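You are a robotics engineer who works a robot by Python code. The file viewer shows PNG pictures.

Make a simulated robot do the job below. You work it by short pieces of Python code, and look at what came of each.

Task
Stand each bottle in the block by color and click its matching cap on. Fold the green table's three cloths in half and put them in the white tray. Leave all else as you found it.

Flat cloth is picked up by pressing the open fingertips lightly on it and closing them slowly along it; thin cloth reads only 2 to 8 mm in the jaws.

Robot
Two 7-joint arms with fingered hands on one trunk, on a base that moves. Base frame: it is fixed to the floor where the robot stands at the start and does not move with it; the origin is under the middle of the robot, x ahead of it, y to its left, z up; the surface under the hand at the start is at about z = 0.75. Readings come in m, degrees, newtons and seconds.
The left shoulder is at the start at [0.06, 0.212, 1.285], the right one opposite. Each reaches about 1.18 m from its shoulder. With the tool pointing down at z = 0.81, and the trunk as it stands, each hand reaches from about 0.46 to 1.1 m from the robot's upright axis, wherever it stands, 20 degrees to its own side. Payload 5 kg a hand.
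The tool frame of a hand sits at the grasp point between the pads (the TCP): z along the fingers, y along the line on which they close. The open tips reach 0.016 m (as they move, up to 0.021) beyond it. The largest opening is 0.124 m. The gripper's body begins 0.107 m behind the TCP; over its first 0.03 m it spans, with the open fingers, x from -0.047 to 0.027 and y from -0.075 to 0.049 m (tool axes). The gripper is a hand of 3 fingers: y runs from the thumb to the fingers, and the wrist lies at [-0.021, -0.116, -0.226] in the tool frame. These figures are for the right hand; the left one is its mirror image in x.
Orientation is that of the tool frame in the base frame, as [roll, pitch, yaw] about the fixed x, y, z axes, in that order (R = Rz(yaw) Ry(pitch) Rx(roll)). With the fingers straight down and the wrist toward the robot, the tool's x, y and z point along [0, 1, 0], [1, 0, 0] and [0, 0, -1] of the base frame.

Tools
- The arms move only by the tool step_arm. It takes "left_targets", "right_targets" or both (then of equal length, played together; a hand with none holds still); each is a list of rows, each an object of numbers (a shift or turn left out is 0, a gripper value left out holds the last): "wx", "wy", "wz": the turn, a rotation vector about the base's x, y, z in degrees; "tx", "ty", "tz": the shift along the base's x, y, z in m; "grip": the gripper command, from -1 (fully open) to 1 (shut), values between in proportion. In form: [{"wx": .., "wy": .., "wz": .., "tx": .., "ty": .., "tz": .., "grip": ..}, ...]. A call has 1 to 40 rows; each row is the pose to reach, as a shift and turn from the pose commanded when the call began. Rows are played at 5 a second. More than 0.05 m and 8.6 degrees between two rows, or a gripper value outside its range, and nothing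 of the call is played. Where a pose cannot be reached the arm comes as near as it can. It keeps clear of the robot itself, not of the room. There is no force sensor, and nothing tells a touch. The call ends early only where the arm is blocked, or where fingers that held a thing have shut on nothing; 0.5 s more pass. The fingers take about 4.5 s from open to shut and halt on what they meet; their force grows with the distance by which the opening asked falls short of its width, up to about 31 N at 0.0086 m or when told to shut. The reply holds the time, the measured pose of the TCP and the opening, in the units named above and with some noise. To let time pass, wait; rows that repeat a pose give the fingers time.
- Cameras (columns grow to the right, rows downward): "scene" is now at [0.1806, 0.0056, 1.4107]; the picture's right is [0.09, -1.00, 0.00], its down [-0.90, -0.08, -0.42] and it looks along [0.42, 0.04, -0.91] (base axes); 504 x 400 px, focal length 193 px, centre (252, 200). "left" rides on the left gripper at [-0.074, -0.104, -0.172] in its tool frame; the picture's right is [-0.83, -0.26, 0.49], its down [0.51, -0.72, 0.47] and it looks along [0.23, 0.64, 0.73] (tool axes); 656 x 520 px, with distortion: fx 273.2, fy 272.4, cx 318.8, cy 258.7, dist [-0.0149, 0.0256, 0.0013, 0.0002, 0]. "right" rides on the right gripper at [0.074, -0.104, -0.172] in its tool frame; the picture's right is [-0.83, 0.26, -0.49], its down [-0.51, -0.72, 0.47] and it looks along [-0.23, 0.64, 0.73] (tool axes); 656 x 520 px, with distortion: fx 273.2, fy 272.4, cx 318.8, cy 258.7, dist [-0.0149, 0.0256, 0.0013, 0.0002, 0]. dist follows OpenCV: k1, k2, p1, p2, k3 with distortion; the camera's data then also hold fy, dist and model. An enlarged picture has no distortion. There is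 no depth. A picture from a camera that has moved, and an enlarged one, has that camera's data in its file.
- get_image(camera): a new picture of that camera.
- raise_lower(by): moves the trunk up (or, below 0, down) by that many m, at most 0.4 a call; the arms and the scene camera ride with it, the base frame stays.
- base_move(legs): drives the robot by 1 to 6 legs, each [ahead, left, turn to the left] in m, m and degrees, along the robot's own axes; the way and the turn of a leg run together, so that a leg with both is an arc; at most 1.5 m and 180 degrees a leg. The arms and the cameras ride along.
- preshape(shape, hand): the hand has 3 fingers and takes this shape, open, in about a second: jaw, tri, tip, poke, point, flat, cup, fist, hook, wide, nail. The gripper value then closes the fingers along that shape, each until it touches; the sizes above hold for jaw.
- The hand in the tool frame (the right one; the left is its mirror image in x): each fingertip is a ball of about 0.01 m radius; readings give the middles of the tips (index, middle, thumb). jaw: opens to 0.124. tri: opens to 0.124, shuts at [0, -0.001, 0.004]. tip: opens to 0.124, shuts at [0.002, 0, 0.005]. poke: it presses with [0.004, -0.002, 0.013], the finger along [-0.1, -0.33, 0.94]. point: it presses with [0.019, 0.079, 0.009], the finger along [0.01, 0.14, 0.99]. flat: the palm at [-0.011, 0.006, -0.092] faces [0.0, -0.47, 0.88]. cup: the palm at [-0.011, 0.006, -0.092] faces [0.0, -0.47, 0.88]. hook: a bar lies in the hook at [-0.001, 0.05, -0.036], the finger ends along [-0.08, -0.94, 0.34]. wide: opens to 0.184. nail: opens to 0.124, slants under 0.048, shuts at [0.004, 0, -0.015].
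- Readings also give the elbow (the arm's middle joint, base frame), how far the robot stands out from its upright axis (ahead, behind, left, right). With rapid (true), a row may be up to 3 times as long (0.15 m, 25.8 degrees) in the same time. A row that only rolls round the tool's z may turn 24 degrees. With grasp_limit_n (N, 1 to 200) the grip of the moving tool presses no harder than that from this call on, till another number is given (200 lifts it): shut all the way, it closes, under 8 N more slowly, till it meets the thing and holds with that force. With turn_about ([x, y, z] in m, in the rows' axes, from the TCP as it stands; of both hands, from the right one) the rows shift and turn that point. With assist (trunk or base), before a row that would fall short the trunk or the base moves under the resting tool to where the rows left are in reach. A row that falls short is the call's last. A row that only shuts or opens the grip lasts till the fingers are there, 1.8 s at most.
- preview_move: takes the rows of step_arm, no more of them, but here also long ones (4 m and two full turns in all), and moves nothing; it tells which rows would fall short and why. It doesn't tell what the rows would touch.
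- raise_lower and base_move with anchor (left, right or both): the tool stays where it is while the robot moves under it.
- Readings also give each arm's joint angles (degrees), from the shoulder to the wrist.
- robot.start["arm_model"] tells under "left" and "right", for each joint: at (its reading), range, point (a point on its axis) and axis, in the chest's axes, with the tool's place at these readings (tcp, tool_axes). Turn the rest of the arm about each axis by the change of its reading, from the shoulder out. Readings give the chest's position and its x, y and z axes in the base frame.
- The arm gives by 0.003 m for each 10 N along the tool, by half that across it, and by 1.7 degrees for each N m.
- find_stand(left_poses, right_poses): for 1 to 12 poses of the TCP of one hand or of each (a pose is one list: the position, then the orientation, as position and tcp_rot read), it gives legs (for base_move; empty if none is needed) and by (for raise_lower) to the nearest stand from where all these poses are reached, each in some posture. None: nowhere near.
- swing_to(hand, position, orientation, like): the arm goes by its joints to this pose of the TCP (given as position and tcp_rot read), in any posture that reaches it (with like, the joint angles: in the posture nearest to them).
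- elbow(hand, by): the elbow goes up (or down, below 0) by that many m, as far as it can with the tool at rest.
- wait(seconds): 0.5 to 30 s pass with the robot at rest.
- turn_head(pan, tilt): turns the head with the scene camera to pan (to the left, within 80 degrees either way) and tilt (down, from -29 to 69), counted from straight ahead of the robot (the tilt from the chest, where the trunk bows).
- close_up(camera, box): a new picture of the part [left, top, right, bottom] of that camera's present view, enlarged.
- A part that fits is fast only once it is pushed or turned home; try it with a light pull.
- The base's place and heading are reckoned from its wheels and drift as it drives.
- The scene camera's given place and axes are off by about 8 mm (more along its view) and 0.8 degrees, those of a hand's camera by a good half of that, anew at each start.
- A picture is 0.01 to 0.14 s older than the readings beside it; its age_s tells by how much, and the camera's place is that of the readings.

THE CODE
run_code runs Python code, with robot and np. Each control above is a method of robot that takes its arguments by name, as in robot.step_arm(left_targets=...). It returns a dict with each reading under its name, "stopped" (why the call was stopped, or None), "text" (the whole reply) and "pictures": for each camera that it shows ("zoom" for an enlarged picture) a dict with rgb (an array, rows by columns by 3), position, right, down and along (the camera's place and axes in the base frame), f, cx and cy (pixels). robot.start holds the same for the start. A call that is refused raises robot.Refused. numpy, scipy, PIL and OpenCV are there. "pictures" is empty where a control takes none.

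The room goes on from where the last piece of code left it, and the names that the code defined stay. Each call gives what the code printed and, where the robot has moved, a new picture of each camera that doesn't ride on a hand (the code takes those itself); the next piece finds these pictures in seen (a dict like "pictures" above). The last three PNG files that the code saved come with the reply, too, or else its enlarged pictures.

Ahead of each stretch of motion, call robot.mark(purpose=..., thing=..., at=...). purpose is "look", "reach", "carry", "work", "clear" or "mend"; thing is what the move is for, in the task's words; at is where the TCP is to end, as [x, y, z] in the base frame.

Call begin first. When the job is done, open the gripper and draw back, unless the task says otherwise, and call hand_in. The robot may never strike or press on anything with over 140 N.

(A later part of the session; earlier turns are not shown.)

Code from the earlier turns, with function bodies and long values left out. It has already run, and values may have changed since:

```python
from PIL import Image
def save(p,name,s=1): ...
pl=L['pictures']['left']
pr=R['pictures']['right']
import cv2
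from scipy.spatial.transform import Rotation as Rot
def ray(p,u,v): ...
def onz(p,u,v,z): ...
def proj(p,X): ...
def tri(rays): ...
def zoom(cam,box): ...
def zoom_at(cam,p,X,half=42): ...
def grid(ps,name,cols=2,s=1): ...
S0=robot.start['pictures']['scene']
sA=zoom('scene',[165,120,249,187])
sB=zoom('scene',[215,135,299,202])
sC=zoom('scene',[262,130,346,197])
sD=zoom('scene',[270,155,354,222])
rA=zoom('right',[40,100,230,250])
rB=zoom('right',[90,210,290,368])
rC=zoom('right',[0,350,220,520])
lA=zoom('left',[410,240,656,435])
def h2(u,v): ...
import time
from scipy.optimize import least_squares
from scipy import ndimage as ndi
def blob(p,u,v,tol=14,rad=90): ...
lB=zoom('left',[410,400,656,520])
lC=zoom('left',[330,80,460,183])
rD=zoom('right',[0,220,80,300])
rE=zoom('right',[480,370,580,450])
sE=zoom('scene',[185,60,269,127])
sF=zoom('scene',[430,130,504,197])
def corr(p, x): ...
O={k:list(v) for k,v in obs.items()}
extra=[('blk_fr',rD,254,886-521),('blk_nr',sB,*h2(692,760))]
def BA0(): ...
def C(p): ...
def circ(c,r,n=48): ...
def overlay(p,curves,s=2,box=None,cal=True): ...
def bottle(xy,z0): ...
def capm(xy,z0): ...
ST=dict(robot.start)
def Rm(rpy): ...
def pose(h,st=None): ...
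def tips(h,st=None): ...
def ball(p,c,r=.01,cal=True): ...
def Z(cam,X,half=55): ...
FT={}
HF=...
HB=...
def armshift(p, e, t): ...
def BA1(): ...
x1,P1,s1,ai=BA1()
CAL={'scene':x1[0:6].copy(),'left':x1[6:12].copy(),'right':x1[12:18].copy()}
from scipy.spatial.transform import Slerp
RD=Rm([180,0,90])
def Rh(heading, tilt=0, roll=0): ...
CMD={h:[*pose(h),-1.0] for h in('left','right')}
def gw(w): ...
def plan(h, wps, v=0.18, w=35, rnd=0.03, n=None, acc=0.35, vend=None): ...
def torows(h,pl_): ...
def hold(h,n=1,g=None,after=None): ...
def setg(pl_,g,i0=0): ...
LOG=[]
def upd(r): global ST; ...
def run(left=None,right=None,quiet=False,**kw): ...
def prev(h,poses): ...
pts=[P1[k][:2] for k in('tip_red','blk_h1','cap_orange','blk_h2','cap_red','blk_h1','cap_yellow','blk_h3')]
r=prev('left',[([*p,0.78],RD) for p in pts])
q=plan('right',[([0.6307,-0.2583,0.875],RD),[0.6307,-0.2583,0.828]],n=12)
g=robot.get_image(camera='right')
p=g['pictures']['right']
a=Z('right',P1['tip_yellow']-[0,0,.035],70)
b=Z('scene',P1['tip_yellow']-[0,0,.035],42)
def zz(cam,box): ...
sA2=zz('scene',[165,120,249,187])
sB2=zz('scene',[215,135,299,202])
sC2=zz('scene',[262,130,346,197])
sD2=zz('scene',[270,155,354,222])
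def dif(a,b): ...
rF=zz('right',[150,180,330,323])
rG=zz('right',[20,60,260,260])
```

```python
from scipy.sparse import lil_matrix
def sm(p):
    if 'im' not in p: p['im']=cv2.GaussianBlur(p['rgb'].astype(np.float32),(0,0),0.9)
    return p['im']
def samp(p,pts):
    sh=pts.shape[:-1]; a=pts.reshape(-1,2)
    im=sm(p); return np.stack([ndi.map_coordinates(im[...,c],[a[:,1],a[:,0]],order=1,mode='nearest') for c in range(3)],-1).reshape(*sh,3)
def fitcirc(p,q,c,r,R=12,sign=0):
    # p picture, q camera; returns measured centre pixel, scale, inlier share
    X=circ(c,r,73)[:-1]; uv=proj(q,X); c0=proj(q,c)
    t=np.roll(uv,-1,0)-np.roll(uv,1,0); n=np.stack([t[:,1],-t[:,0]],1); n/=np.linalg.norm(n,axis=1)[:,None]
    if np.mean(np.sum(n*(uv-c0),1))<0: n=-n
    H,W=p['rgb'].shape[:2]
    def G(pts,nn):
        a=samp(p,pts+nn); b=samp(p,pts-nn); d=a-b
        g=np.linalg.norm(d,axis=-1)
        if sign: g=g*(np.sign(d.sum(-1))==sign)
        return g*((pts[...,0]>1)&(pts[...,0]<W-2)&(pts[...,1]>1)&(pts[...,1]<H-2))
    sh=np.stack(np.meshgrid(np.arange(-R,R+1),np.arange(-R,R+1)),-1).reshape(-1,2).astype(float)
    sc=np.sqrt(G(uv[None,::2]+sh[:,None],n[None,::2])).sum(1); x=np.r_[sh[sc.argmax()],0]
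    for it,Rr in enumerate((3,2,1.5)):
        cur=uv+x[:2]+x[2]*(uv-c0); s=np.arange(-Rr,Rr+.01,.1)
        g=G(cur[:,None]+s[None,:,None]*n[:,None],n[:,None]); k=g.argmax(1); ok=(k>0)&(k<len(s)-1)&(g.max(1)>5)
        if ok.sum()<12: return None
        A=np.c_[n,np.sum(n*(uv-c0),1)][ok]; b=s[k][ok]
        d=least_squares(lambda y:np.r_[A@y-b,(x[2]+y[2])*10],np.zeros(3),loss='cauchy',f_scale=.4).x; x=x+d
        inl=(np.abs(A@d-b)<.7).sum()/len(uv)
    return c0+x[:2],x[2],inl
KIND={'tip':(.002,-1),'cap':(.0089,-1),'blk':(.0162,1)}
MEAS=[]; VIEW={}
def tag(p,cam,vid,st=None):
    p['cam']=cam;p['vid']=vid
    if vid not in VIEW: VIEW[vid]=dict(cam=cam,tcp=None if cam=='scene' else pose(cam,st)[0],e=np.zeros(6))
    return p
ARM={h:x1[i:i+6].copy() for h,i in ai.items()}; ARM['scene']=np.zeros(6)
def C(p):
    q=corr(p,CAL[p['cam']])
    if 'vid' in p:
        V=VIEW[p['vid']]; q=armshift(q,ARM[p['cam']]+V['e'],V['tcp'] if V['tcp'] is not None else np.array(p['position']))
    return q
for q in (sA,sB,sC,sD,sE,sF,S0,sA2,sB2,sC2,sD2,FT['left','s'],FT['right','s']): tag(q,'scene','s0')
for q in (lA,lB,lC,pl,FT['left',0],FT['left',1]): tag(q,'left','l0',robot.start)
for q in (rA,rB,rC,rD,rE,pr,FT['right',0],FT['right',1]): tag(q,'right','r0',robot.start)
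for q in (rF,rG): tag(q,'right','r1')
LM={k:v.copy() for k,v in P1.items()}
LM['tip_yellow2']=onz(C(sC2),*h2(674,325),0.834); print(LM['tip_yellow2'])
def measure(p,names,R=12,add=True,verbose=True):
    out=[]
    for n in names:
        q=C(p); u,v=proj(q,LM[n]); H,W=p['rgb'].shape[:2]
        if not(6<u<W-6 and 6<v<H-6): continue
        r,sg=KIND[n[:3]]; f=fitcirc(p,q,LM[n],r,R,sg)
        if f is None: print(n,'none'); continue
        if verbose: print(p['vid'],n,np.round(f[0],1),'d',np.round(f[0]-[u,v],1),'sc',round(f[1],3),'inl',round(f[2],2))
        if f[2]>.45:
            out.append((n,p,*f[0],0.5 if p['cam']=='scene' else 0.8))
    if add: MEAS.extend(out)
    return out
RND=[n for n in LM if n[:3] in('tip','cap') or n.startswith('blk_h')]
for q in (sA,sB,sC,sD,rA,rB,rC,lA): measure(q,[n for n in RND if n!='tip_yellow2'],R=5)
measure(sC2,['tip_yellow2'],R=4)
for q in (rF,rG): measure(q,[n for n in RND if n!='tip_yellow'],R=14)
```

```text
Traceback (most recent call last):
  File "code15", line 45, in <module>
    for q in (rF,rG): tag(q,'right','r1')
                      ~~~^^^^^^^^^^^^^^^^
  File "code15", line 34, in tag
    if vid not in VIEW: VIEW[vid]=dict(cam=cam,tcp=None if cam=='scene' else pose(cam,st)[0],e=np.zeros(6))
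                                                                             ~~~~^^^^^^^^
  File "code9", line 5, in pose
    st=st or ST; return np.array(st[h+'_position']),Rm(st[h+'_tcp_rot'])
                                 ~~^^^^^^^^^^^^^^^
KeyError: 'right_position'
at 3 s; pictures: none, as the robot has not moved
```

```python
print(ST.keys())
ST=LOG[-2]; LOG.pop()
def upd(r):
    global ST
    if 'right_position' in r:
        ST={k:v for k,v in r.items() if k!='pictures'}; LOG.append(ST)
for q in (rF,rG): tag(q,'right','r1')
LM={k:v.copy() for k,v in P1.items()}
LM['tip_yellow2']=onz(C(sC2),*h2(674,325),0.834); print(LM['tip_yellow2'])
def measure(p,names,R=12,add=True,verbose=True):
    out=[]
    for n in names:
        q=C(p); u,v=proj(q,LM[n]); H,W=p['rgb'].shape[:2]
        if not(6<u<W-6 and 6<v<H-6): continue
        r,sg=KIND[n[:3]]; f=fitcirc(p,q,LM[n],r,R,sg)
        if f is None: print(n,'none'); continue
        if verbose: print(p['vid'],n,np.round(f[0],1),'d',np.round(f[0]-[u,v],1),'sc',round(f[1],3),'inl',round(f[2],2))
        if f[2]>.45:
            out.append((n,p,*f[0],0.5 if p['cam']=='scene' else 0.8))
    if add: MEAS.extend(out)
    return out
RND=[n for n in LM if n[:3] in('tip','cap') or n.startswith('blk_h')]
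for q in (sA,sB,sC,sD,rA,rB,rC,lA): measure(q,[n for n in RND if n!='tip_yellow2'],R=5)
measure(sC2,['tip_yellow2'],R=4)
for q in (rF,rG): measure(q,[n for n in RND if n!='tip_yellow'],R=14)
```

```text
dict_keys(['stopped', 'text', 'taken'])
[ 0.6491 -0.2065  0.834 ]
s0 tip_red [152.9  50.3] d [ 0.2 -0.2] sc -0.006 inl 1.0
s0 cap_orange [ 94.6 207.9] d [-0.8 -1.1] sc 0.036 inl 0.71
s0 cap_red [385.9 173.1] d [0.4 2.4] sc 0.173 inl 0.89
s0 cap_yellow [477.4 198.3] d [ 0.6 -0.7] sc 0.045 inl 0.72
s0 blk_h1 [246.4 238.5] d [-0.3 -0.3] sc -0.016 inl 1.0
s0 blk_h2 [318.6 261.3] d [-0.1 -0.5] sc -0.013 inl 1.0
s0 blk_h3 [392.2 284.5] d [-0.  -0.2] sc -0.014 inl 1.0
s0 blk_h4 [467.3 308.2] d [-0.1 -0.1] sc -0.014 inl 1.0
s0 tip_purple [355.7  30.1] d [0.2 0.3] sc 0.007 inl 0.94
s0 cap_purple [411.3 184.2] d [ 0.4 -0.3] sc 0.027 inl 0.86
s0 cap_red [86.2 81.8] d [-0.6  0.6] sc 0.047 inl 0.54
s0 cap_yellow [179.  108.8] d [ 0.8 -0.7] sc 0.047 inl 0.71
s0 blk_h2 [ 20.2 171.7] d [ 0.  -0.5] sc -0.015 inl 0.79
s0 blk_h3 [ 93.7 195. ] d [ 0.1 -0.3] sc -0.014 inl 1.0
s0 blk_h4 [168.8 218.7] d [ 0. -0.] sc -0.014 inl 1.0
s0 blk_h5 [245.2 242.8] d [-0.  -0.5] sc -0.014 inl 1.0
s0 blk_h6 [323.4 267.5] d [ 0.1 -0.3] sc -0.015 inl 1.0
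s0 tip_purple [75.1 60. ] d [0.  0.4] sc -0.007 inl 1.0
s0 tip_blue [241.4 129.8] d [-0.3 -0.2] sc 0.015 inl 0.94
s0 cap_purple [130.5 213.9] d [ 0.1 -0.4] sc 0.043 inl 0.86
s0 cap_blue [254.4 284.4] d [ 0.5 -0.6] sc 0.029 inl 0.96
s0 tip_yellow [431.9 194.5] d [ 0.  -0.1] sc -0.009 inl 1.0
s0 tip_orange [247.7 370. ] d [-0.3  0.1] sc -0.001 inl 1.0
s0 blk_h6 [ 42.7 297.3] d [-0.  -0.3] sc -0.015 inl 1.0
s0 cap_purple [82.8 64.6] d [ 0.2 -0.5] sc 0.045 inl 0.83
s0 cap_blue [206.5 135. ] d [ 0.4 -0.8] sc 0.037 inl 0.92
s0 tip_yellow [384.   45.3] d [-0.  -0.1] sc -0.02 inl 0.92
s0 cap_green [280.4 289.5] d [ 0.8 -0.4] sc 0.008 inl 1.0
s0 tip_green [427.3 246.8] d [0.5 0. ] sc -0.006 inl 0.97
s0 tip_orange [200.1 220.9] d [-0.1  0.1] sc 0.004 inl 1.0
r0 tip_purple [191.6  66.7] d [ 0.4 -0.4] sc 0.031 inl 0.99
r0 tip_blue [452.8 382.5] d [-0.1 -0.9] sc 0.032 inl 1.0
r0 cap_purple [165.8 448.2] d [ 1.  -0.4] sc 0.012 inl 0.75
r0 cap_blue [152.  324.8] d [ 1.  -0.5] sc 0.01 inl 1.0
r0 tip_yellow [567.6 303.4] d [ 0.5 -0. ] sc 0.005 inl 1.0
r0 cap_green [255.5 342.2] d [ 1.7 -0.8] sc 0.007 inl 1.0
r0 tip_green [566.9 430.2] d [-0.  -0.2] sc -0.0 inl 1.0
l0 tip_red [130.7  78.9] d [-0.3 -0.6] sc 0.01 inl 1.0
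l0 cap_orange [203.1 402.3] d [-0.9 -0.8] sc 0.008 inl 1.0
l0 blk_h1 [610.3 319.2] d [-0.  0.] sc -0.009 inl 0.67
s0 tip_yellow2 [337.1 161.6] d [ 0.3 -0.7] sc -0.023 inl 0.96
r1 tip_blue [269.1  49. ] d [-0.  -0.7] sc 0.022 inl 0.99
r1 cap_blue [109.9 492.8] d [ 1.4 -0.2] sc 0.009 inl 0.72
r1 tip_yellow2 [477.1 259.9] d [ 2.6 -0.3] sc 0.013 inl 0.99
r1 tip_purple [292.6  55. ] d [ 0.4 -0.3] sc 0.033 inl 1.0
r1 tip_blue [537.9 347.2] d [-0.1 -0.5] sc 0.027 inl 1.0
r1 cap_purple [267.8 409.3] d [ 0.8 -0.2] sc 0.013 inl 0.71
at 3 s; pictures: none, as the robot has not moved
```

```python
MEAS=[m for m in MEAS if not (m[0] in('cap_red',) and m[1]['cam']=='scene')]
for q,uv in ((sA,h2(772,341)),(sB,h2(176,160))): MEAS.append(('cap_red',q,*blob(q,*uv)[:2],0.9))
MEAS=[(n,p,u,v,0.9 if(n[:3]=='cap' and p['cam']=='scene') else s) for n,p,u,v,s in MEAS]
for n in ('blk_fl','tbl_fl','tbl_fr','tbl_c1','blk_nl','blk_fr','blk_lab','blk_nr'):
    for p,u,v in O[n]: MEAS.append((n,p,u,v,(0.8 if p['cam']=='scene' else 1.5)*(2.5 if n.startswith('tbl_f') else 1)))
MEAS.append(('blk_fr',rG,719-656,502,1.5))
HZ=dict(tbl=x1[18],blk=x1[19],cap=x1[20],tip=x1[21]); HFX=x1[-9:].copy()
def BA(verbose=True):
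    global HFX
    names=sorted({m[0] for m in MEAS}); Zs=list(HZ); vids=sorted({m[1]['vid'] for m in MEAS})
    x0=np.concatenate([CAL['scene'],CAL['left'],CAL['right'],ARM['left'],ARM['right'],[HZ[z] for z in Zs],HFX]+[LM[n][:2] for n in names]+[VIEW[v]['e'] for v in vids])
    iz=30; ih=iz+len(Zs); il=ih+9; iv=il+2*len(names)
    ci={'scene':0,'left':6,'right':12}; ai={'left':18,'right':24}
    pics={}
    for m in MEAS: pics.setdefault(id(m[1]),[m[1],[]])[1].append(m)
    def err(vid,x):
        V=VIEW[vid]; e=x[iv+6*vids.index(vid):][:6]
        return e+(x[ai[V['cam']]:][:6] if V['cam']!='scene' else 0)
    def cam(p,x):
        V=VIEW[p['vid']]; return armshift(corr(p,x[ci[p['cam']]:][:6]),err(p['vid'],x),V['tcp'] if V['tcp'] is not None else np.array(p['position']))
    def XX(n,x): return np.r_[x[il+2*names.index(n):][:2],x[iz+Zs.index(n.split('_')[0])]]
    def res(x):
        r=[x[0:3]/[.005,.005,.009],x[3:6]/np.radians(.55)]
        for i in (6,12): r+=[x[i:i+3]/.003,x[i+3:i+6]/np.radians(.35)]
        for i in ai.values(): r+=[x[i:i+3]/.0022,x[i+3:i+6]/np.radians(.22)]
        for j,v in enumerate(vids):
            e=x[iv+6*j:][:6]; k=.1 if VIEW[v]['cam']=='scene' else 1
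            r+=[e[:3]/.0009/k,e[3:]/np.radians(.12)/k]
        r.append([(x[iz]-.75)/.01])
        for p,ms in pics.values():
            uv=np.atleast_2d(proj(cam(p,x),[XX(m[0],x) for m in ms]))
            r.append(((uv-[[m[2],m[3]] for m in ms])/np.array([m[4] for m in ms])[:,None]).ravel())
        for n,p,u,v in extra:
            X=XX(n,x); X[2]=x[iz]; r.append((proj(cam(p,x),X)-[u,v])/3)
        for h in ai:
            e=err(h[0]+'0',x); t,R=pose(h,robot.start); R=Rot.from_rotvec(e[3:]).as_matrix()@R; t=t+e[:3]
            for k,n in enumerate(('th','i1','i2')):
                Xt=x[ih+3*k:][:3]*([1,1,1] if h=='right' else [-1,1,1])
                for p,u,v in HF[h][n]: r.append((proj(cam(p,x),t+R@Xt)-[u,v])/(1.2 if p['cam']=='scene' else 3))
            for k,p,u,v in HB[h]: r.append((proj(cam(p,x),t+R@np.array(robot.start[h+'_fingertips'][k]))-[u,v])/6)
        return np.concatenate(r)
    s=least_squares(res,x0,x_scale=0.01,loss='soft_l1',f_scale=2,max_nfev=12); x=s.x
    for c,i in ci.items(): CAL[c]=x[i:i+6].copy()
    for c,i in ai.items(): ARM[c]=x[i:i+6].copy()
    for k,z in enumerate(Zs): HZ[z]=x[iz+k]
    HFX=x[ih:ih+9].copy()
    for n in names: LM[n]=XX(n,x)
    for j,v in enumerate(vids): VIEW[v]['e']=x[iv+6*j:][:6].copy()
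    if verbose:
        print('cost',s.cost,'n',len(s.fun),'max',np.abs(s.fun).max(),HZ)
        for c in ci: print(c,CAL[c][:3]*1000,np.degrees(CAL[c][3:]))
        for v in vids:
            e=ARM[VIEW[v]['cam']]+VIEW[v]['e']; print(v,VIEW[v]['tcp'],np.round(e[:3]*1000,1),np.round(np.degrees(e[3:]),2))
t0=time.time(); BA(); print(time.time()-t0)
for n in LM: print(n,LM[n])
```

```text
cost 14.521600487409842 n 217 max 1.3937406383141941 {'tbl': np.float64(0.7488761662656892), 'blk': np.float64(0.7818114402732497), 'cap': np.float64(0.7781408430611076), 'tip': np.float64(0.834345489785718)}
scene [ 2.6922 -2.9543 10.076 ] [ 0.2819  0.5844 -0.1235]
left [ 1.7402 -3.5623 -0.4517] [ 0.1711 -0.1209 -0.2632]
right [-1.0657  2.3391 -1.7239] [-0.4878 -0.0002 -0.3357]
l0 [0.7219 0.4023 0.9081] [0.5 0.6 2.1] [-0.05 -0.1   0.11]
r0 [ 0.619  -0.2975  0.8975] [-1.4 -0.1 -1.5] [-0.18  0.13 -0.02]
r1 [ 0.6305 -0.2577  0.828 ] [-1.3 -0.  -1.7] [-0.18  0.14 -0.01]
s0 None [ 0. -0. -0.] [-0. -0. -0.]
3.985910415649414
tip_red [0.7441 0.2878 0.8343]
cap_orange [0.6559 0.3234 0.7781]
blk_fl [0.6755 0.2419 0.7818]
tip_purple [ 0.7156 -0.0438  0.8343]
tip_blue [ 0.6689 -0.1487  0.8343]
cap_purple [ 0.64   -0.0895  0.7781]
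cap_blue [ 0.5929 -0.1686  0.7781]
tip_yellow [ 0.6302 -0.2624  0.8343]
cap_green [ 0.4885 -0.2093  0.7781]
tip_green [ 0.4948 -0.273   0.8343]
tbl_fl [1.1003 0.2161 0.7489]
tbl_fr [ 0.732  -0.8376  0.7489]
tbl_c1 [0.6084 0.3643 0.7489]
blk_nl [0.5948 0.2641 0.7818]
blk_fr [ 0.5887 -0.0763  0.7818]
blk_lab [0.622  0.2434 0.7818]
blk_nr [ 0.5079 -0.0544  0.7818]
tip_orange [ 0.4999 -0.1478  0.8343]
cap_red [0.7053 0.1335 0.7781]
cap_yellow [0.6876 0.0684 0.7781]
blk_h1 [0.6376 0.2163 0.7818]
blk_h2 [0.624  0.1662 0.7818]
blk_h3 [0.6103 0.116  0.7818]
blk_h4 [0.5966 0.0658 0.7818]
blk_h5 [0.5829 0.0156 0.7818]
blk_h6 [ 0.5691 -0.0346  0.7818]
tip_yellow2 [ 0.6497 -0.2067  0.8343]
at 3 s; pictures: none, as the robot has not moved
```

```python
def told(h,Xw,e=None):
    e=ARM[h] if e is None else e
    return np.array(Xw)-e[:3]
GB={'right':np.array([-0.0036,0.0007]),'left':np.array([0.0036,0.0007])}
def tcp_for(h,xy,z,g,R=RD,e=None):
    off=R@np.r_[g,0]; return told(h,[xy[0]-off[0],xy[1]-off[1],z],e)
T=tcp_for('right',LM['tip_yellow2'],HZ['tbl']+0.051,GB['right']); print(T)
robot.mark(purpose='mend',thing='yellow bottle',at=T.tolist())
q=plan('right',[[T[0]-.003,-0.238,0.829],[T[0],T[1],0.827],T],v=0.08,rnd=0.012)
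q=setg(q,gw(0.056)); setg(q,gw(0.046),len(q)-3)
run(right=q)
print(ST['right_fingertips'])
NV=[1]
def newview(h):
    NV[0]+=1; vid=h[0]+str(NV[0])
    p=robot.get_image(camera=h)['pictures'][h]; return tag(p,h,vid)
def zat(p,X,half=55):
    q=zoom_at(p['cam'],C(p),X,half); return tag(q,p['cam'],p['vid'])
def sview():
    p=robot.get_image(camera='scene')['pictures']['scene']; return tag(p,'scene','s0')
v=newview('right'); s=sview(); print(s['position'],s['along'])
X=LM['tip_yellow2']-[0,0,.04]
a=zat(v,X,70); b=zat(s,X,42)
prof=[(0.001,.0145),(0.0195,.015),(0.0535,.015),(0.064,.0075),(0.072,.0072),(0.0855,.002)]
cv=bottle(LM['tip_yellow2'],HZ['tbl'])
Image.fromarray(overlay(a,cv,2)).save('a.png'); Image.fromarray(overlay(b,cv,2)).save('b.png')
```

```text
[ 0.6503 -0.2031  0.8014]
right t 4.6 rows 7 at [ 0.6503 -0.2029  0.8019] err mm [-0.   0.2  0.5] deg [ 0.1 -0.1 -0. ] w 0.0435
[[0.0083, 0.031, 0.0042], [-0.0144, 0.033, 0.0045], [0.0006, -0.0325, 0.0038]]
[0.1807 0.0057 1.4107] [ 0.4204  0.0363 -0.9066]
at 5 s; pictures: scene, a.png, b.png
```

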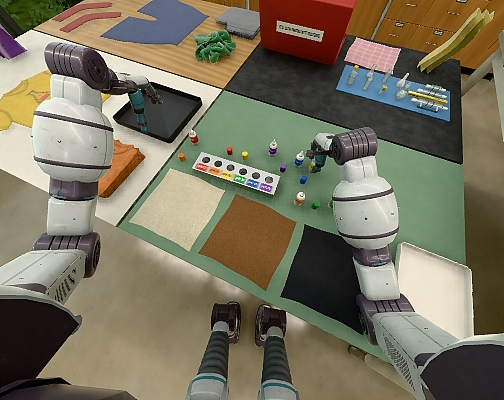

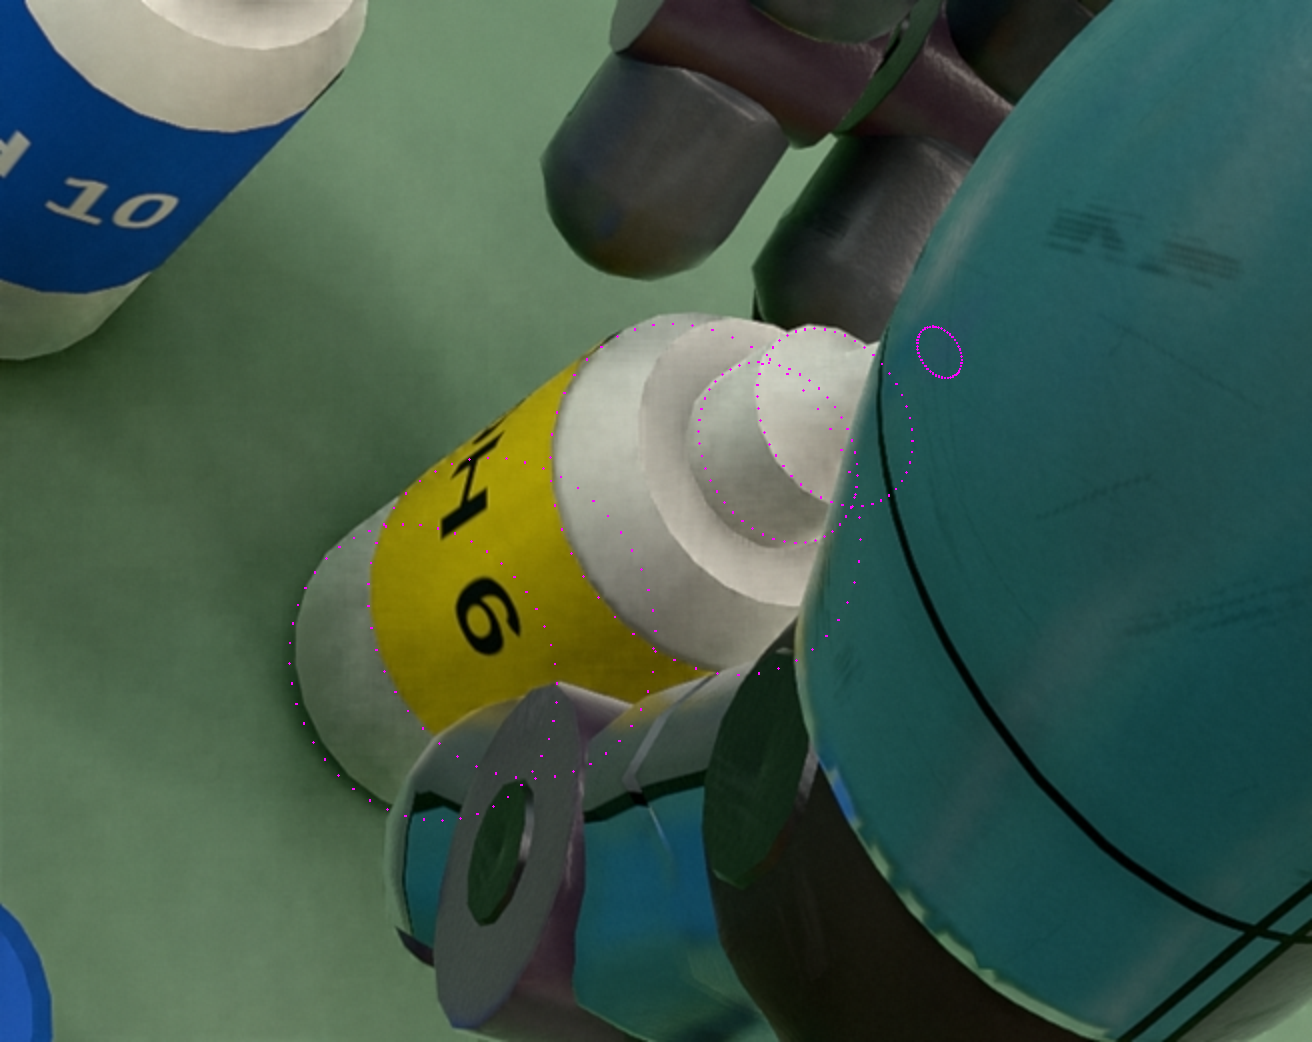

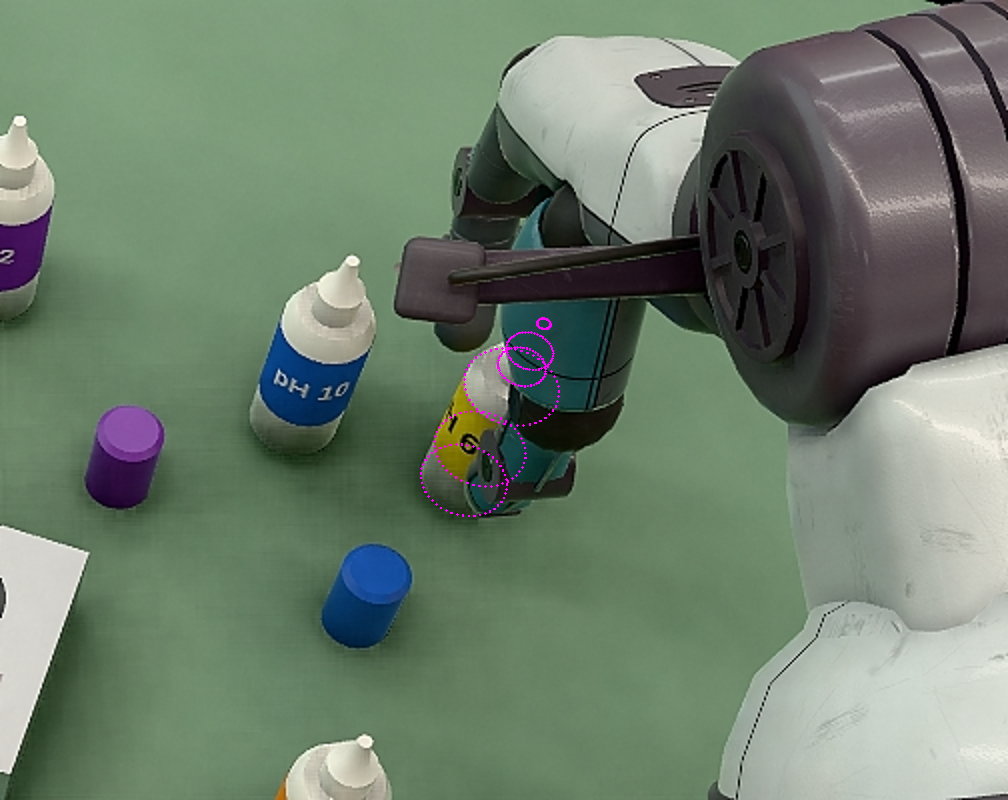

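```python
a_pre=a
robot.mark(purpose='reach',thing='yellow bottle',at=T.tolist())
run(right=hold('right',1,1.0),grasp_limit_n=10)
print(ST['right_fingertips'])
v=newview('right'); a=zat(v,X,70)
Image.fromarray(overlay(a,cv,2)).save('a.png')
```

```text
right t 6.3 rows 1 at [ 0.6503 -0.203   0.8015] err mm [-0.   0.1  0.1] deg [ 0.1 -0.2 -0. ] w 0.0201
[[0.0088, 0.0199, 0.0049], [-0.0159, 0.0199, 0.0056], [0.0007, -0.0224, 0.0042]]
at 6 s; pictures: scene, a.png
```

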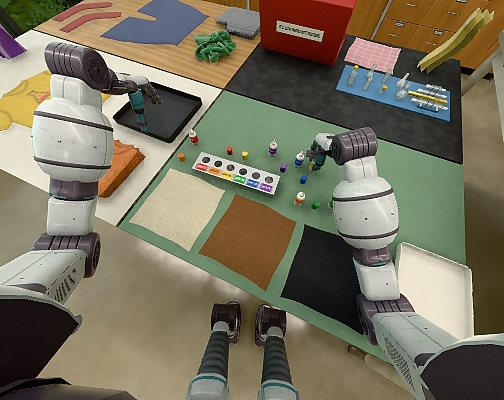

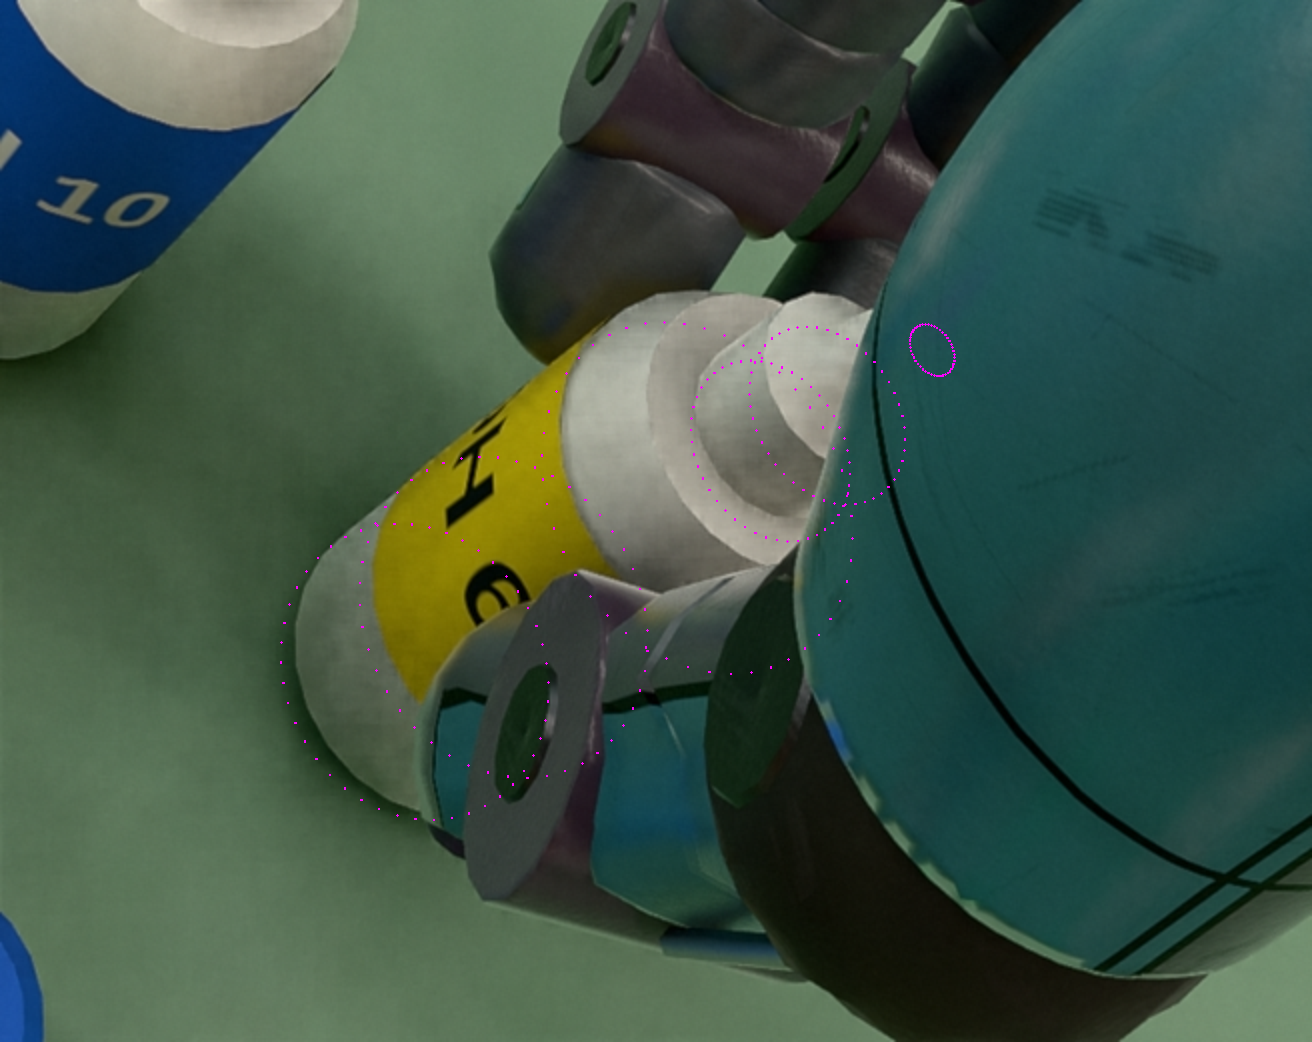

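```python
BM=dict(bot=[0.002,.0148],l0=[.0195,.015],l1=[.0535,.015],sh=[.061,.0115],nk=[.072,.0073],tip=[.0855,.00204],sil=[.0,.0149])
CM=dict(bot=[0.0,.011],ch=[.0272,.011],top=[.0293,.009],sil=[0,.011])
def axis_of(x): 
    a=np.array([x[3],x[4],1.]); return a/np.linalg.norm(a)
def medges(q,x,M,use=None):
    # x: base centre (3) and tilt (2). returns points, tangents, labels
    a=axis_of(x); b=x[:3]; d=q['position']-b; u=d-a*(d@a); D=np.linalg.norm(u); u/=D; w=np.cross(a,u)
    Pn=[];Tn=[];Ln=[]
    for k,(h,r) in M.items():
        if use and k not in use: continue
        if k=='sil':
            hs=np.linspace(.004,.051,24) if 'l0' in M else np.linspace(.002,.025,14)
            al=np.arccos(r/D)
            for sg in(-1,1):
                Pn.append(b+np.outer(hs,a)+r*(np.cos(al)*u+sg*np.sin(al)*w)); Tn.append(np.tile(a,(len(hs),1))); Ln+=[k]*len(hs)
            continue
        lim={'tip':175,'top':175,'ch':175,'sh':100,'nk':120}.get(k,72); t=np.radians(np.linspace(-lim,lim,24 if k!='tip' else 16))
        Pn.append(b+h*a+r*(np.outer(np.cos(t),u)+np.outer(np.sin(t),w))); Tn.append(np.outer(-np.sin(t),u)+np.outer(np.cos(t),w)); Ln+=[k]*len(t)
    return np.vstack(Pn),np.vstack(Tn),np.array(Ln)
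def findedges(p,q,Pn,Tn,Rr):
    uv=proj(q,Pn); t=proj(q,Pn+Tn*1e-4)-uv; n=np.stack([t[:,1],-t[:,0]],1); n/=np.linalg.norm(n,axis=1)[:,None]
    s=np.arange(-Rr,Rr+.01,.2); pts=uv[:,None]+s[None,:,None]*n[:,None]
    g=np.linalg.norm(samp(p,pts+n[:,None])-samp(p,pts-n[:,None]),axis=-1)
    k=(g*np.exp(-.5*(s/Rr)**2*.6)).argmax(1); H,W=p['rgb'].shape[:2]
    ok=(k>0)&(k<len(s)-1)&(g[np.arange(len(k)),k]>6)&(uv[:,0]>3)&(uv[:,0]<W-4)&(uv[:,1]>3)&(uv[:,1]<H-4)
    if p.get('mask') is not None:
        ok&=~p['mask'][np.clip(uv[:,1].astype(int),0,H-1),np.clip(uv[:,0].astype(int),0,W-1)]
    return uv+s[k][:,None]*n,n,ok
def fitbody(ps,x0,M,sig=(.01,.01,.0007,.1,.1),Rs=(12,8,5,3,2),use=None,verbose=True,href=0.0):
    x=np.array(x0,float); qs=[C(p) for p in ps]; xp=x.copy()
    for Rr in Rs:
        E=[findedges(p,q,*medges(q,x,M,use)[:2],Rr*(.5 if p['cam']=='scene' and Rr>3 else 1)) for p,q in zip(ps,qs)]
        def res(y):
            r=[np.sum((proj(q,medges(q,y,M,use)[0])-e)*n,1)[ok] for q,(e,n,ok) in zip(qs,E)]
            return np.concatenate(r)
        fs=max(.5,Rr/4)
        def rr(y):
            r=res(y); return np.r_[np.sign(r)*fs*np.sqrt(np.log1p((r/fs)**2)),(y-xp)/np.array(sig)*1.5]
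        s=least_squares(rr,x,x_scale=[.001,.001,.001,.02,.02]); x=s.x
    r=res(x)
    if verbose: print('base',x[:3],'tilt deg',np.round(np.degrees(x[3:5]),2),'inliers',(np.abs(r)<1).sum(),'of',len(r),'rms',np.round(np.sqrt(np.mean(r[np.abs(r)<1]**2)),2))
    return x
def showbody(p,x,M,s=1,more=()):
    return overlay(p,[medges(C(p),x,M)[0]]+list(more),s)
def fitdims(sets,M):
    for it,Rr in enumerate((6,4,3,2)):
        for k in M:
            E=[]
            for p,x in sets:
                q=C(p); E.append((q,x,*findedges(p,q,*medges(q,x,M,[k])[:2],Rr)))
            def res(y):
                M2=dict(M); M2[k]=y
                return np.concatenate([np.sum((proj(q,medges(q,x,M2,[k])[0])-e)*n,1)[ok] for q,x,e,n,ok in E]+[(y-M[k])/.003])
            s=least_squares(res,M[k],loss='cauchy',f_scale=.7,x_scale=.001); M[k]=list(s.x)
    print({k:np.round(np.array(v)*1000,2) for k,v in M.items()})
up=lambda n:np.r_[LM[n][:2],HZ['tbl'],0,0]
fitdims([(rF,up('tip_blue')),(rF,up('tip_yellow2')),(rG,up('tip_purple')),(rG,up('tip_blue')),(rA,up('tip_purple')),(rB,up('tip_yellow')),(lA,up('tip_red')),(sB,up('tip_purple')),(sD,up('tip_orange'))],BM)
fitdims([(rG,up('cap_purple')),(rB,up('cap_blue')),(rA,up('cap_purple')),(sC,up('cap_blue')),(sD,up('cap_green')),(rC,up('cap_green'))],CM)
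xpre=fitbody([a_pre],up('tip_yellow2'),BM,use=['bot','l0','l1','sh','nk','sil'])
xpost=fitbody([a],up('tip_yellow2')+[0,0,0,.03,0],BM,use=['bot','l0','l1','sh','nk','sil'])
grid([showbody(rF,up('tip_blue'),BM),showbody(rG,up('cap_purple'),CM),showbody(a_pre,xpre,BM),showbody(a,xpost,BM)],'a.png')
```

```text
{'bot': array([ 2.41, 14.8 ]), 'l0': array([19.57, 15.07]), 'l1': array([53.41, 15.23]), 'sh': array([61.54, 11.99]), 'nk': array([71.53,  7.47]), 'tip': array([85.51,  2.04]), 'sil': array([ 0.  , 15.09])}
{'bot': array([-0.62, 11.21]), 'ch': array([27.13, 11.15]), 'top': array([29.29,  8.99]), 'sil': array([ 0.  , 11.03])}
base [ 0.6502 -0.2067  0.7488] tilt deg [-0.05 -0.21] inliers 118 of 132 rms 0.36
base [ 0.6502 -0.2073  0.7492] tilt deg [ 2.57 -0.09] inliers 104 of 115 rms 0.36
at 6 s; pictures: a.png
```

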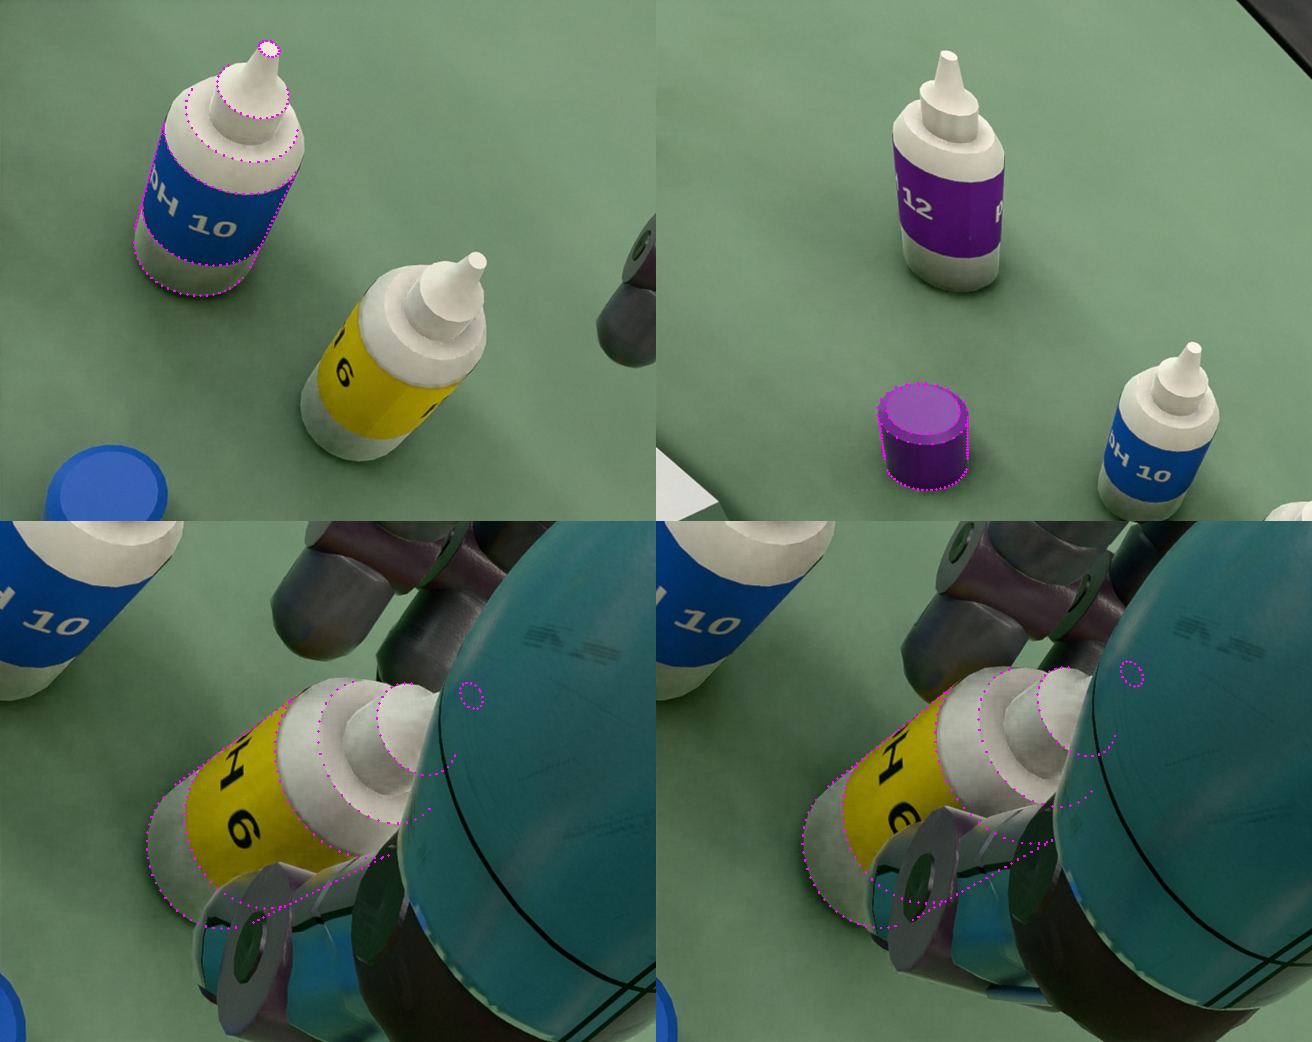

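```python
def aim(h,x,target,level=True,e=None):
    e=ARM[h][:3] if e is None else e
    a=axis_of(x); c=np.cross(a,[0,0,1.]); Rd=Rot.from_rotvec(c).as_matrix() if level else np.eye(3)
    return np.array(target)+Rd@(CMD[h][0]+e-x[:3])-e, Rd@CMD[h][1]
def ingrip(h,x,hh,vid):
    e=ARM[h]+VIEW[vid]['e']; t,R=CMD[h][0]+e[:3],Rot.from_rotvec(e[3:]).as_matrix()@CMD[h][1]
    return R.T@(x[:3]+axis_of(x)*hh-t)
print(ingrip('right',xpost,.046,a['vid']))
Tp,Rp=aim('right',xpost,LM['blk_h3']+[0,0,.007]); print(Tp)
p0=CMD['right'][0]
robot.mark(purpose='carry',thing='yellow bottle',at=(Tp-[0,0,.032]).tolist())
q=plan('right',[(p0+[0,0,.11],RD),([Tp[0],Tp[1],p0[2]+.10],Rp),(Tp,Rp)],v=0.18,rnd=0.035)
run(right=q)
def lookhole(h,k,x0,add=True):
    v=newview(h); s=sview(); X=LM['blk_h%d'%k]
    a=zat(v,X+[0,0,.03],75); b=zat(s,X+[0,0,.03],42)
    return v,s,a,b
v,s,a,b=lookhole('right',3,None)
save(v,'r.png',2); grid([a,b],'z.png')
```

```text
[-0.0042  0.0033  0.0048]
[0.6081 0.1203 0.8409]
right t 10.2 rows 17 at [0.608  0.1209 0.8409] err mm [-0.1  0.6  0. ] deg [0.2 0.1 0.2] w 0.0201
at 10 s; pictures: scene, r.png, z.png
```

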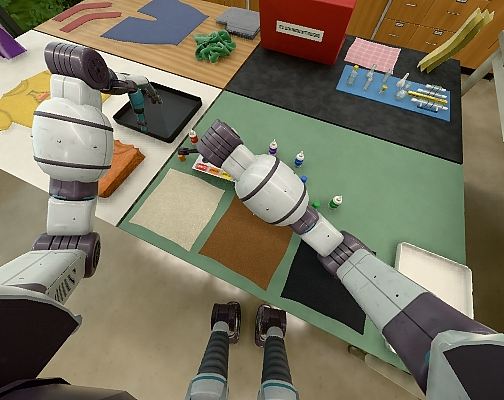

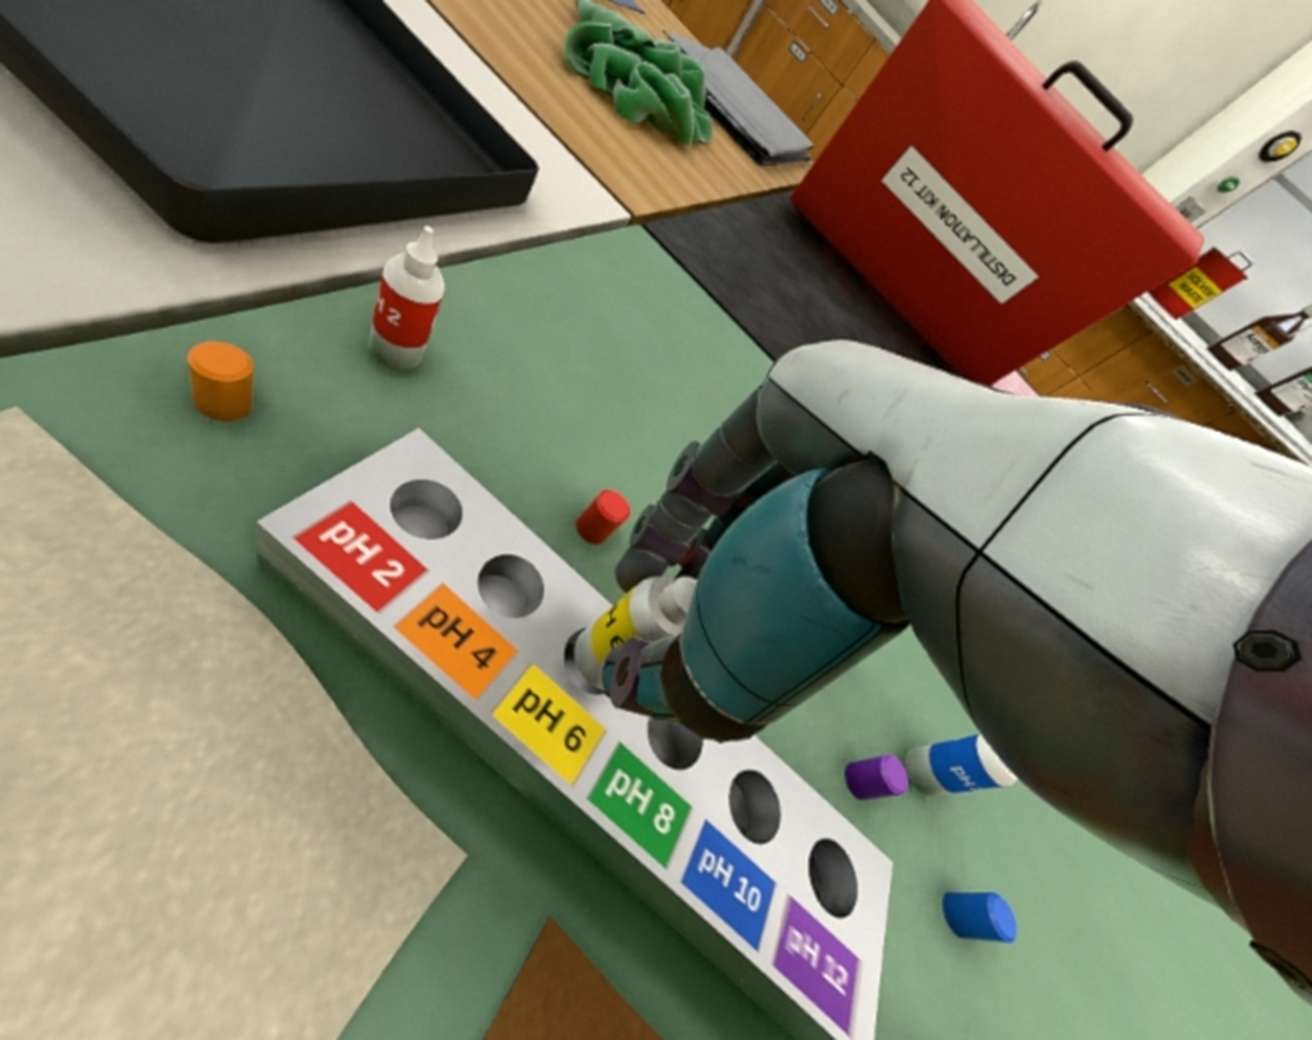

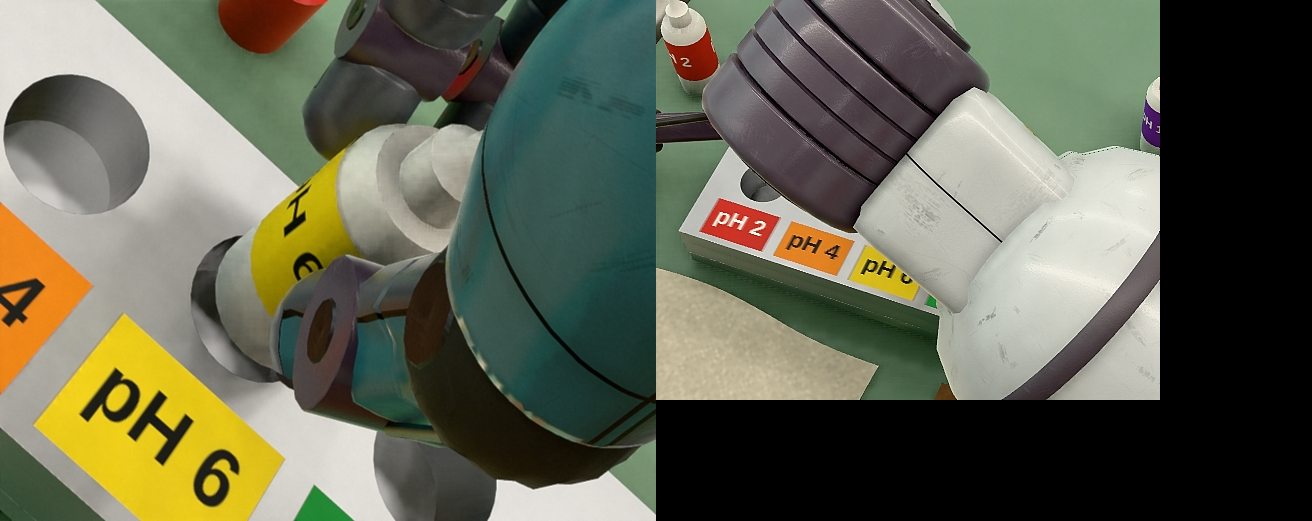

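```python
def survey(v,names,R=16,half=70,verbose=True,add=True):
    H,W=v['rgb'].shape[:2]; todo=[n for n in names if 12<proj(C(v),LM[n])[0]<W-12 and 12<proj(C(v),LM[n])[1]<H-12 and (LM[n]-v['position'])@v['along']>.05]
    ms=[];pics=[]
    while todo:
        p=zat(v,LM[todo[0]],half); pics.append(p); q=C(p)
        here=[n for i,n in enumerate(todo) if i==0 or (70<proj(q,LM[n])[0]<W-70 and 70<proj(q,LM[n])[1]<H-70)]
        ms+=measure(p,here,R=R,add=add,verbose=verbose); todo=[n for n in todo if n not in here]
    return ms,pics
ms,pics=survey(v,['blk_h1','blk_h2','blk_h5','blk_h6','cap_orange','tip_red','cap_red','cap_purple','cap_blue'],R=22)
BA()
for n in LM: print(n,LM[n])
xh=fitbody([a],np.r_[LM['blk_h3']+[0,0,.007],0,0],BM,sig=(.01,.01,.01,.1,.1),use=['bot','l0','l1','sh','nk','sil'])
print('in grip',ingrip('right',xh,.046,a['vid']),'offset to hole mm',(xh[:3]-LM['blk_h3'])*1000)
Image.fromarray(showbody(a,xh,BM,2,[(circ(LM['blk_h%d'%k],.016),(0,255,255)) for k in(2,3,4)])).save('a.png')
```

```text
r4 blk_h1 [326.1 259.2] d [-1.5 -3.1] sc -0.011 inl 0.99
r4 blk_h2 [523.8 438.9] d [-1.2 -2. ] sc -0.011 inl 0.92
r4 blk_h5 [325.1 259.5] d [-0.4 -1.9] sc -0.016 inl 1.0
r4 blk_h6 [506.9 424.6] d [-0.5 -2.3] sc -0.017 inl 0.96
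r4 cap_orange [319.8 257.8] d [-3.6 -3.6] sc 0.019 inl 0.64
r4 tip_red [323.9 254.5] d [-2.3 -3.5] sc 0.025 inl 0.97
r4 cap_red [326.1 257.8] d [-1.  -4.5] sc 0.011 inl 0.68
r4 cap_purple [326.1 257.8] d [-1.  -2.2] sc 0.009 inl 0.86
r4 cap_blue [330.2 259.3] d [-0.9 -2.9] sc 0.025 inl 0.83
cost 15.373898983516291 n 241 max 1.4613911772731358 {'tbl': np.float64(0.7486953478701375), 'blk': np.float64(0.7816213905105212), 'cap': np.float64(0.7778437336287604), 'tip': np.float64(0.8340238526521624)}
scene [ 2.9794 -2.3745  9.8787] [ 0.3244  0.5601 -0.1114]
left [ 1.7308 -3.5992 -0.3304] [ 0.1632 -0.1275 -0.2678]
right [-1.0589  2.2434 -1.6103] [-0.5115  0.0041 -0.3253]
l0 [0.7219 0.4023 0.9081] [0.7 0.9 2.4] [-0.05 -0.09  0.11]
r0 [ 0.619  -0.2975  0.8975] [-1.5 -0.2 -1.6] [-0.17  0.14 -0.03]
r1 [ 0.6305 -0.2577  0.828 ] [-1.4 -0.2 -1.8] [-0.17  0.14 -0.02]
r4 [0.608  0.1209 0.8409] [-1.4 -0.3 -1.8] [-0.17  0.12 -0.05]
s0 None [ 0. -0. -0.] [-0. -0. -0.]
tip_red [0.7446 0.2881 0.834 ]
cap_orange [0.6562 0.3238 0.7778]
blk_fl [0.6759 0.2421 0.7816]
tip_purple [ 0.716  -0.0439  0.834 ]
tip_blue [ 0.6691 -0.1489  0.834 ]
cap_purple [ 0.6402 -0.0895  0.7778]
cap_blue [ 0.593  -0.1688  0.7778]
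tip_yellow [ 0.6303 -0.2627  0.834 ]
cap_green [ 0.4885 -0.2094  0.7778]
tip_green [ 0.4948 -0.2732  0.834 ]
tbl_fl [1.1012 0.2164 0.7487]
tbl_fr [ 0.7317 -0.8376  0.7487]
tbl_c1 [0.6087 0.3646 0.7487]
blk_nl [0.5951 0.2644 0.7816]
blk_fr [ 0.5888 -0.0764  0.7816]
blk_lab [0.6222 0.2436 0.7816]
blk_nr [ 0.5079 -0.0544  0.7816]
tip_orange [ 0.4999 -0.1479  0.834 ]
cap_red [0.7061 0.1338 0.7778]
cap_yellow [0.6879 0.0685 0.7778]
blk_h1 [0.6379 0.2165 0.7816]
blk_h2 [0.6242 0.1663 0.7816]
blk_h3 [0.6105 0.1161 0.7816]
blk_h4 [0.5967 0.0659 0.7816]
blk_h5 [0.583  0.0156 0.7816]
blk_h6 [ 0.5692 -0.0346  0.7816]
tip_yellow2 [ 0.6499 -0.2069  0.834 ]
base [0.6094 0.1155 0.7884] tilt deg [0.4  0.87] inliers 99 of 118 rms 0.33
in grip [-0.0038  0.0028  0.0049] offset to hole mm [-1.0878 -0.62    6.7313]
at 10 s; pictures: a.png
```

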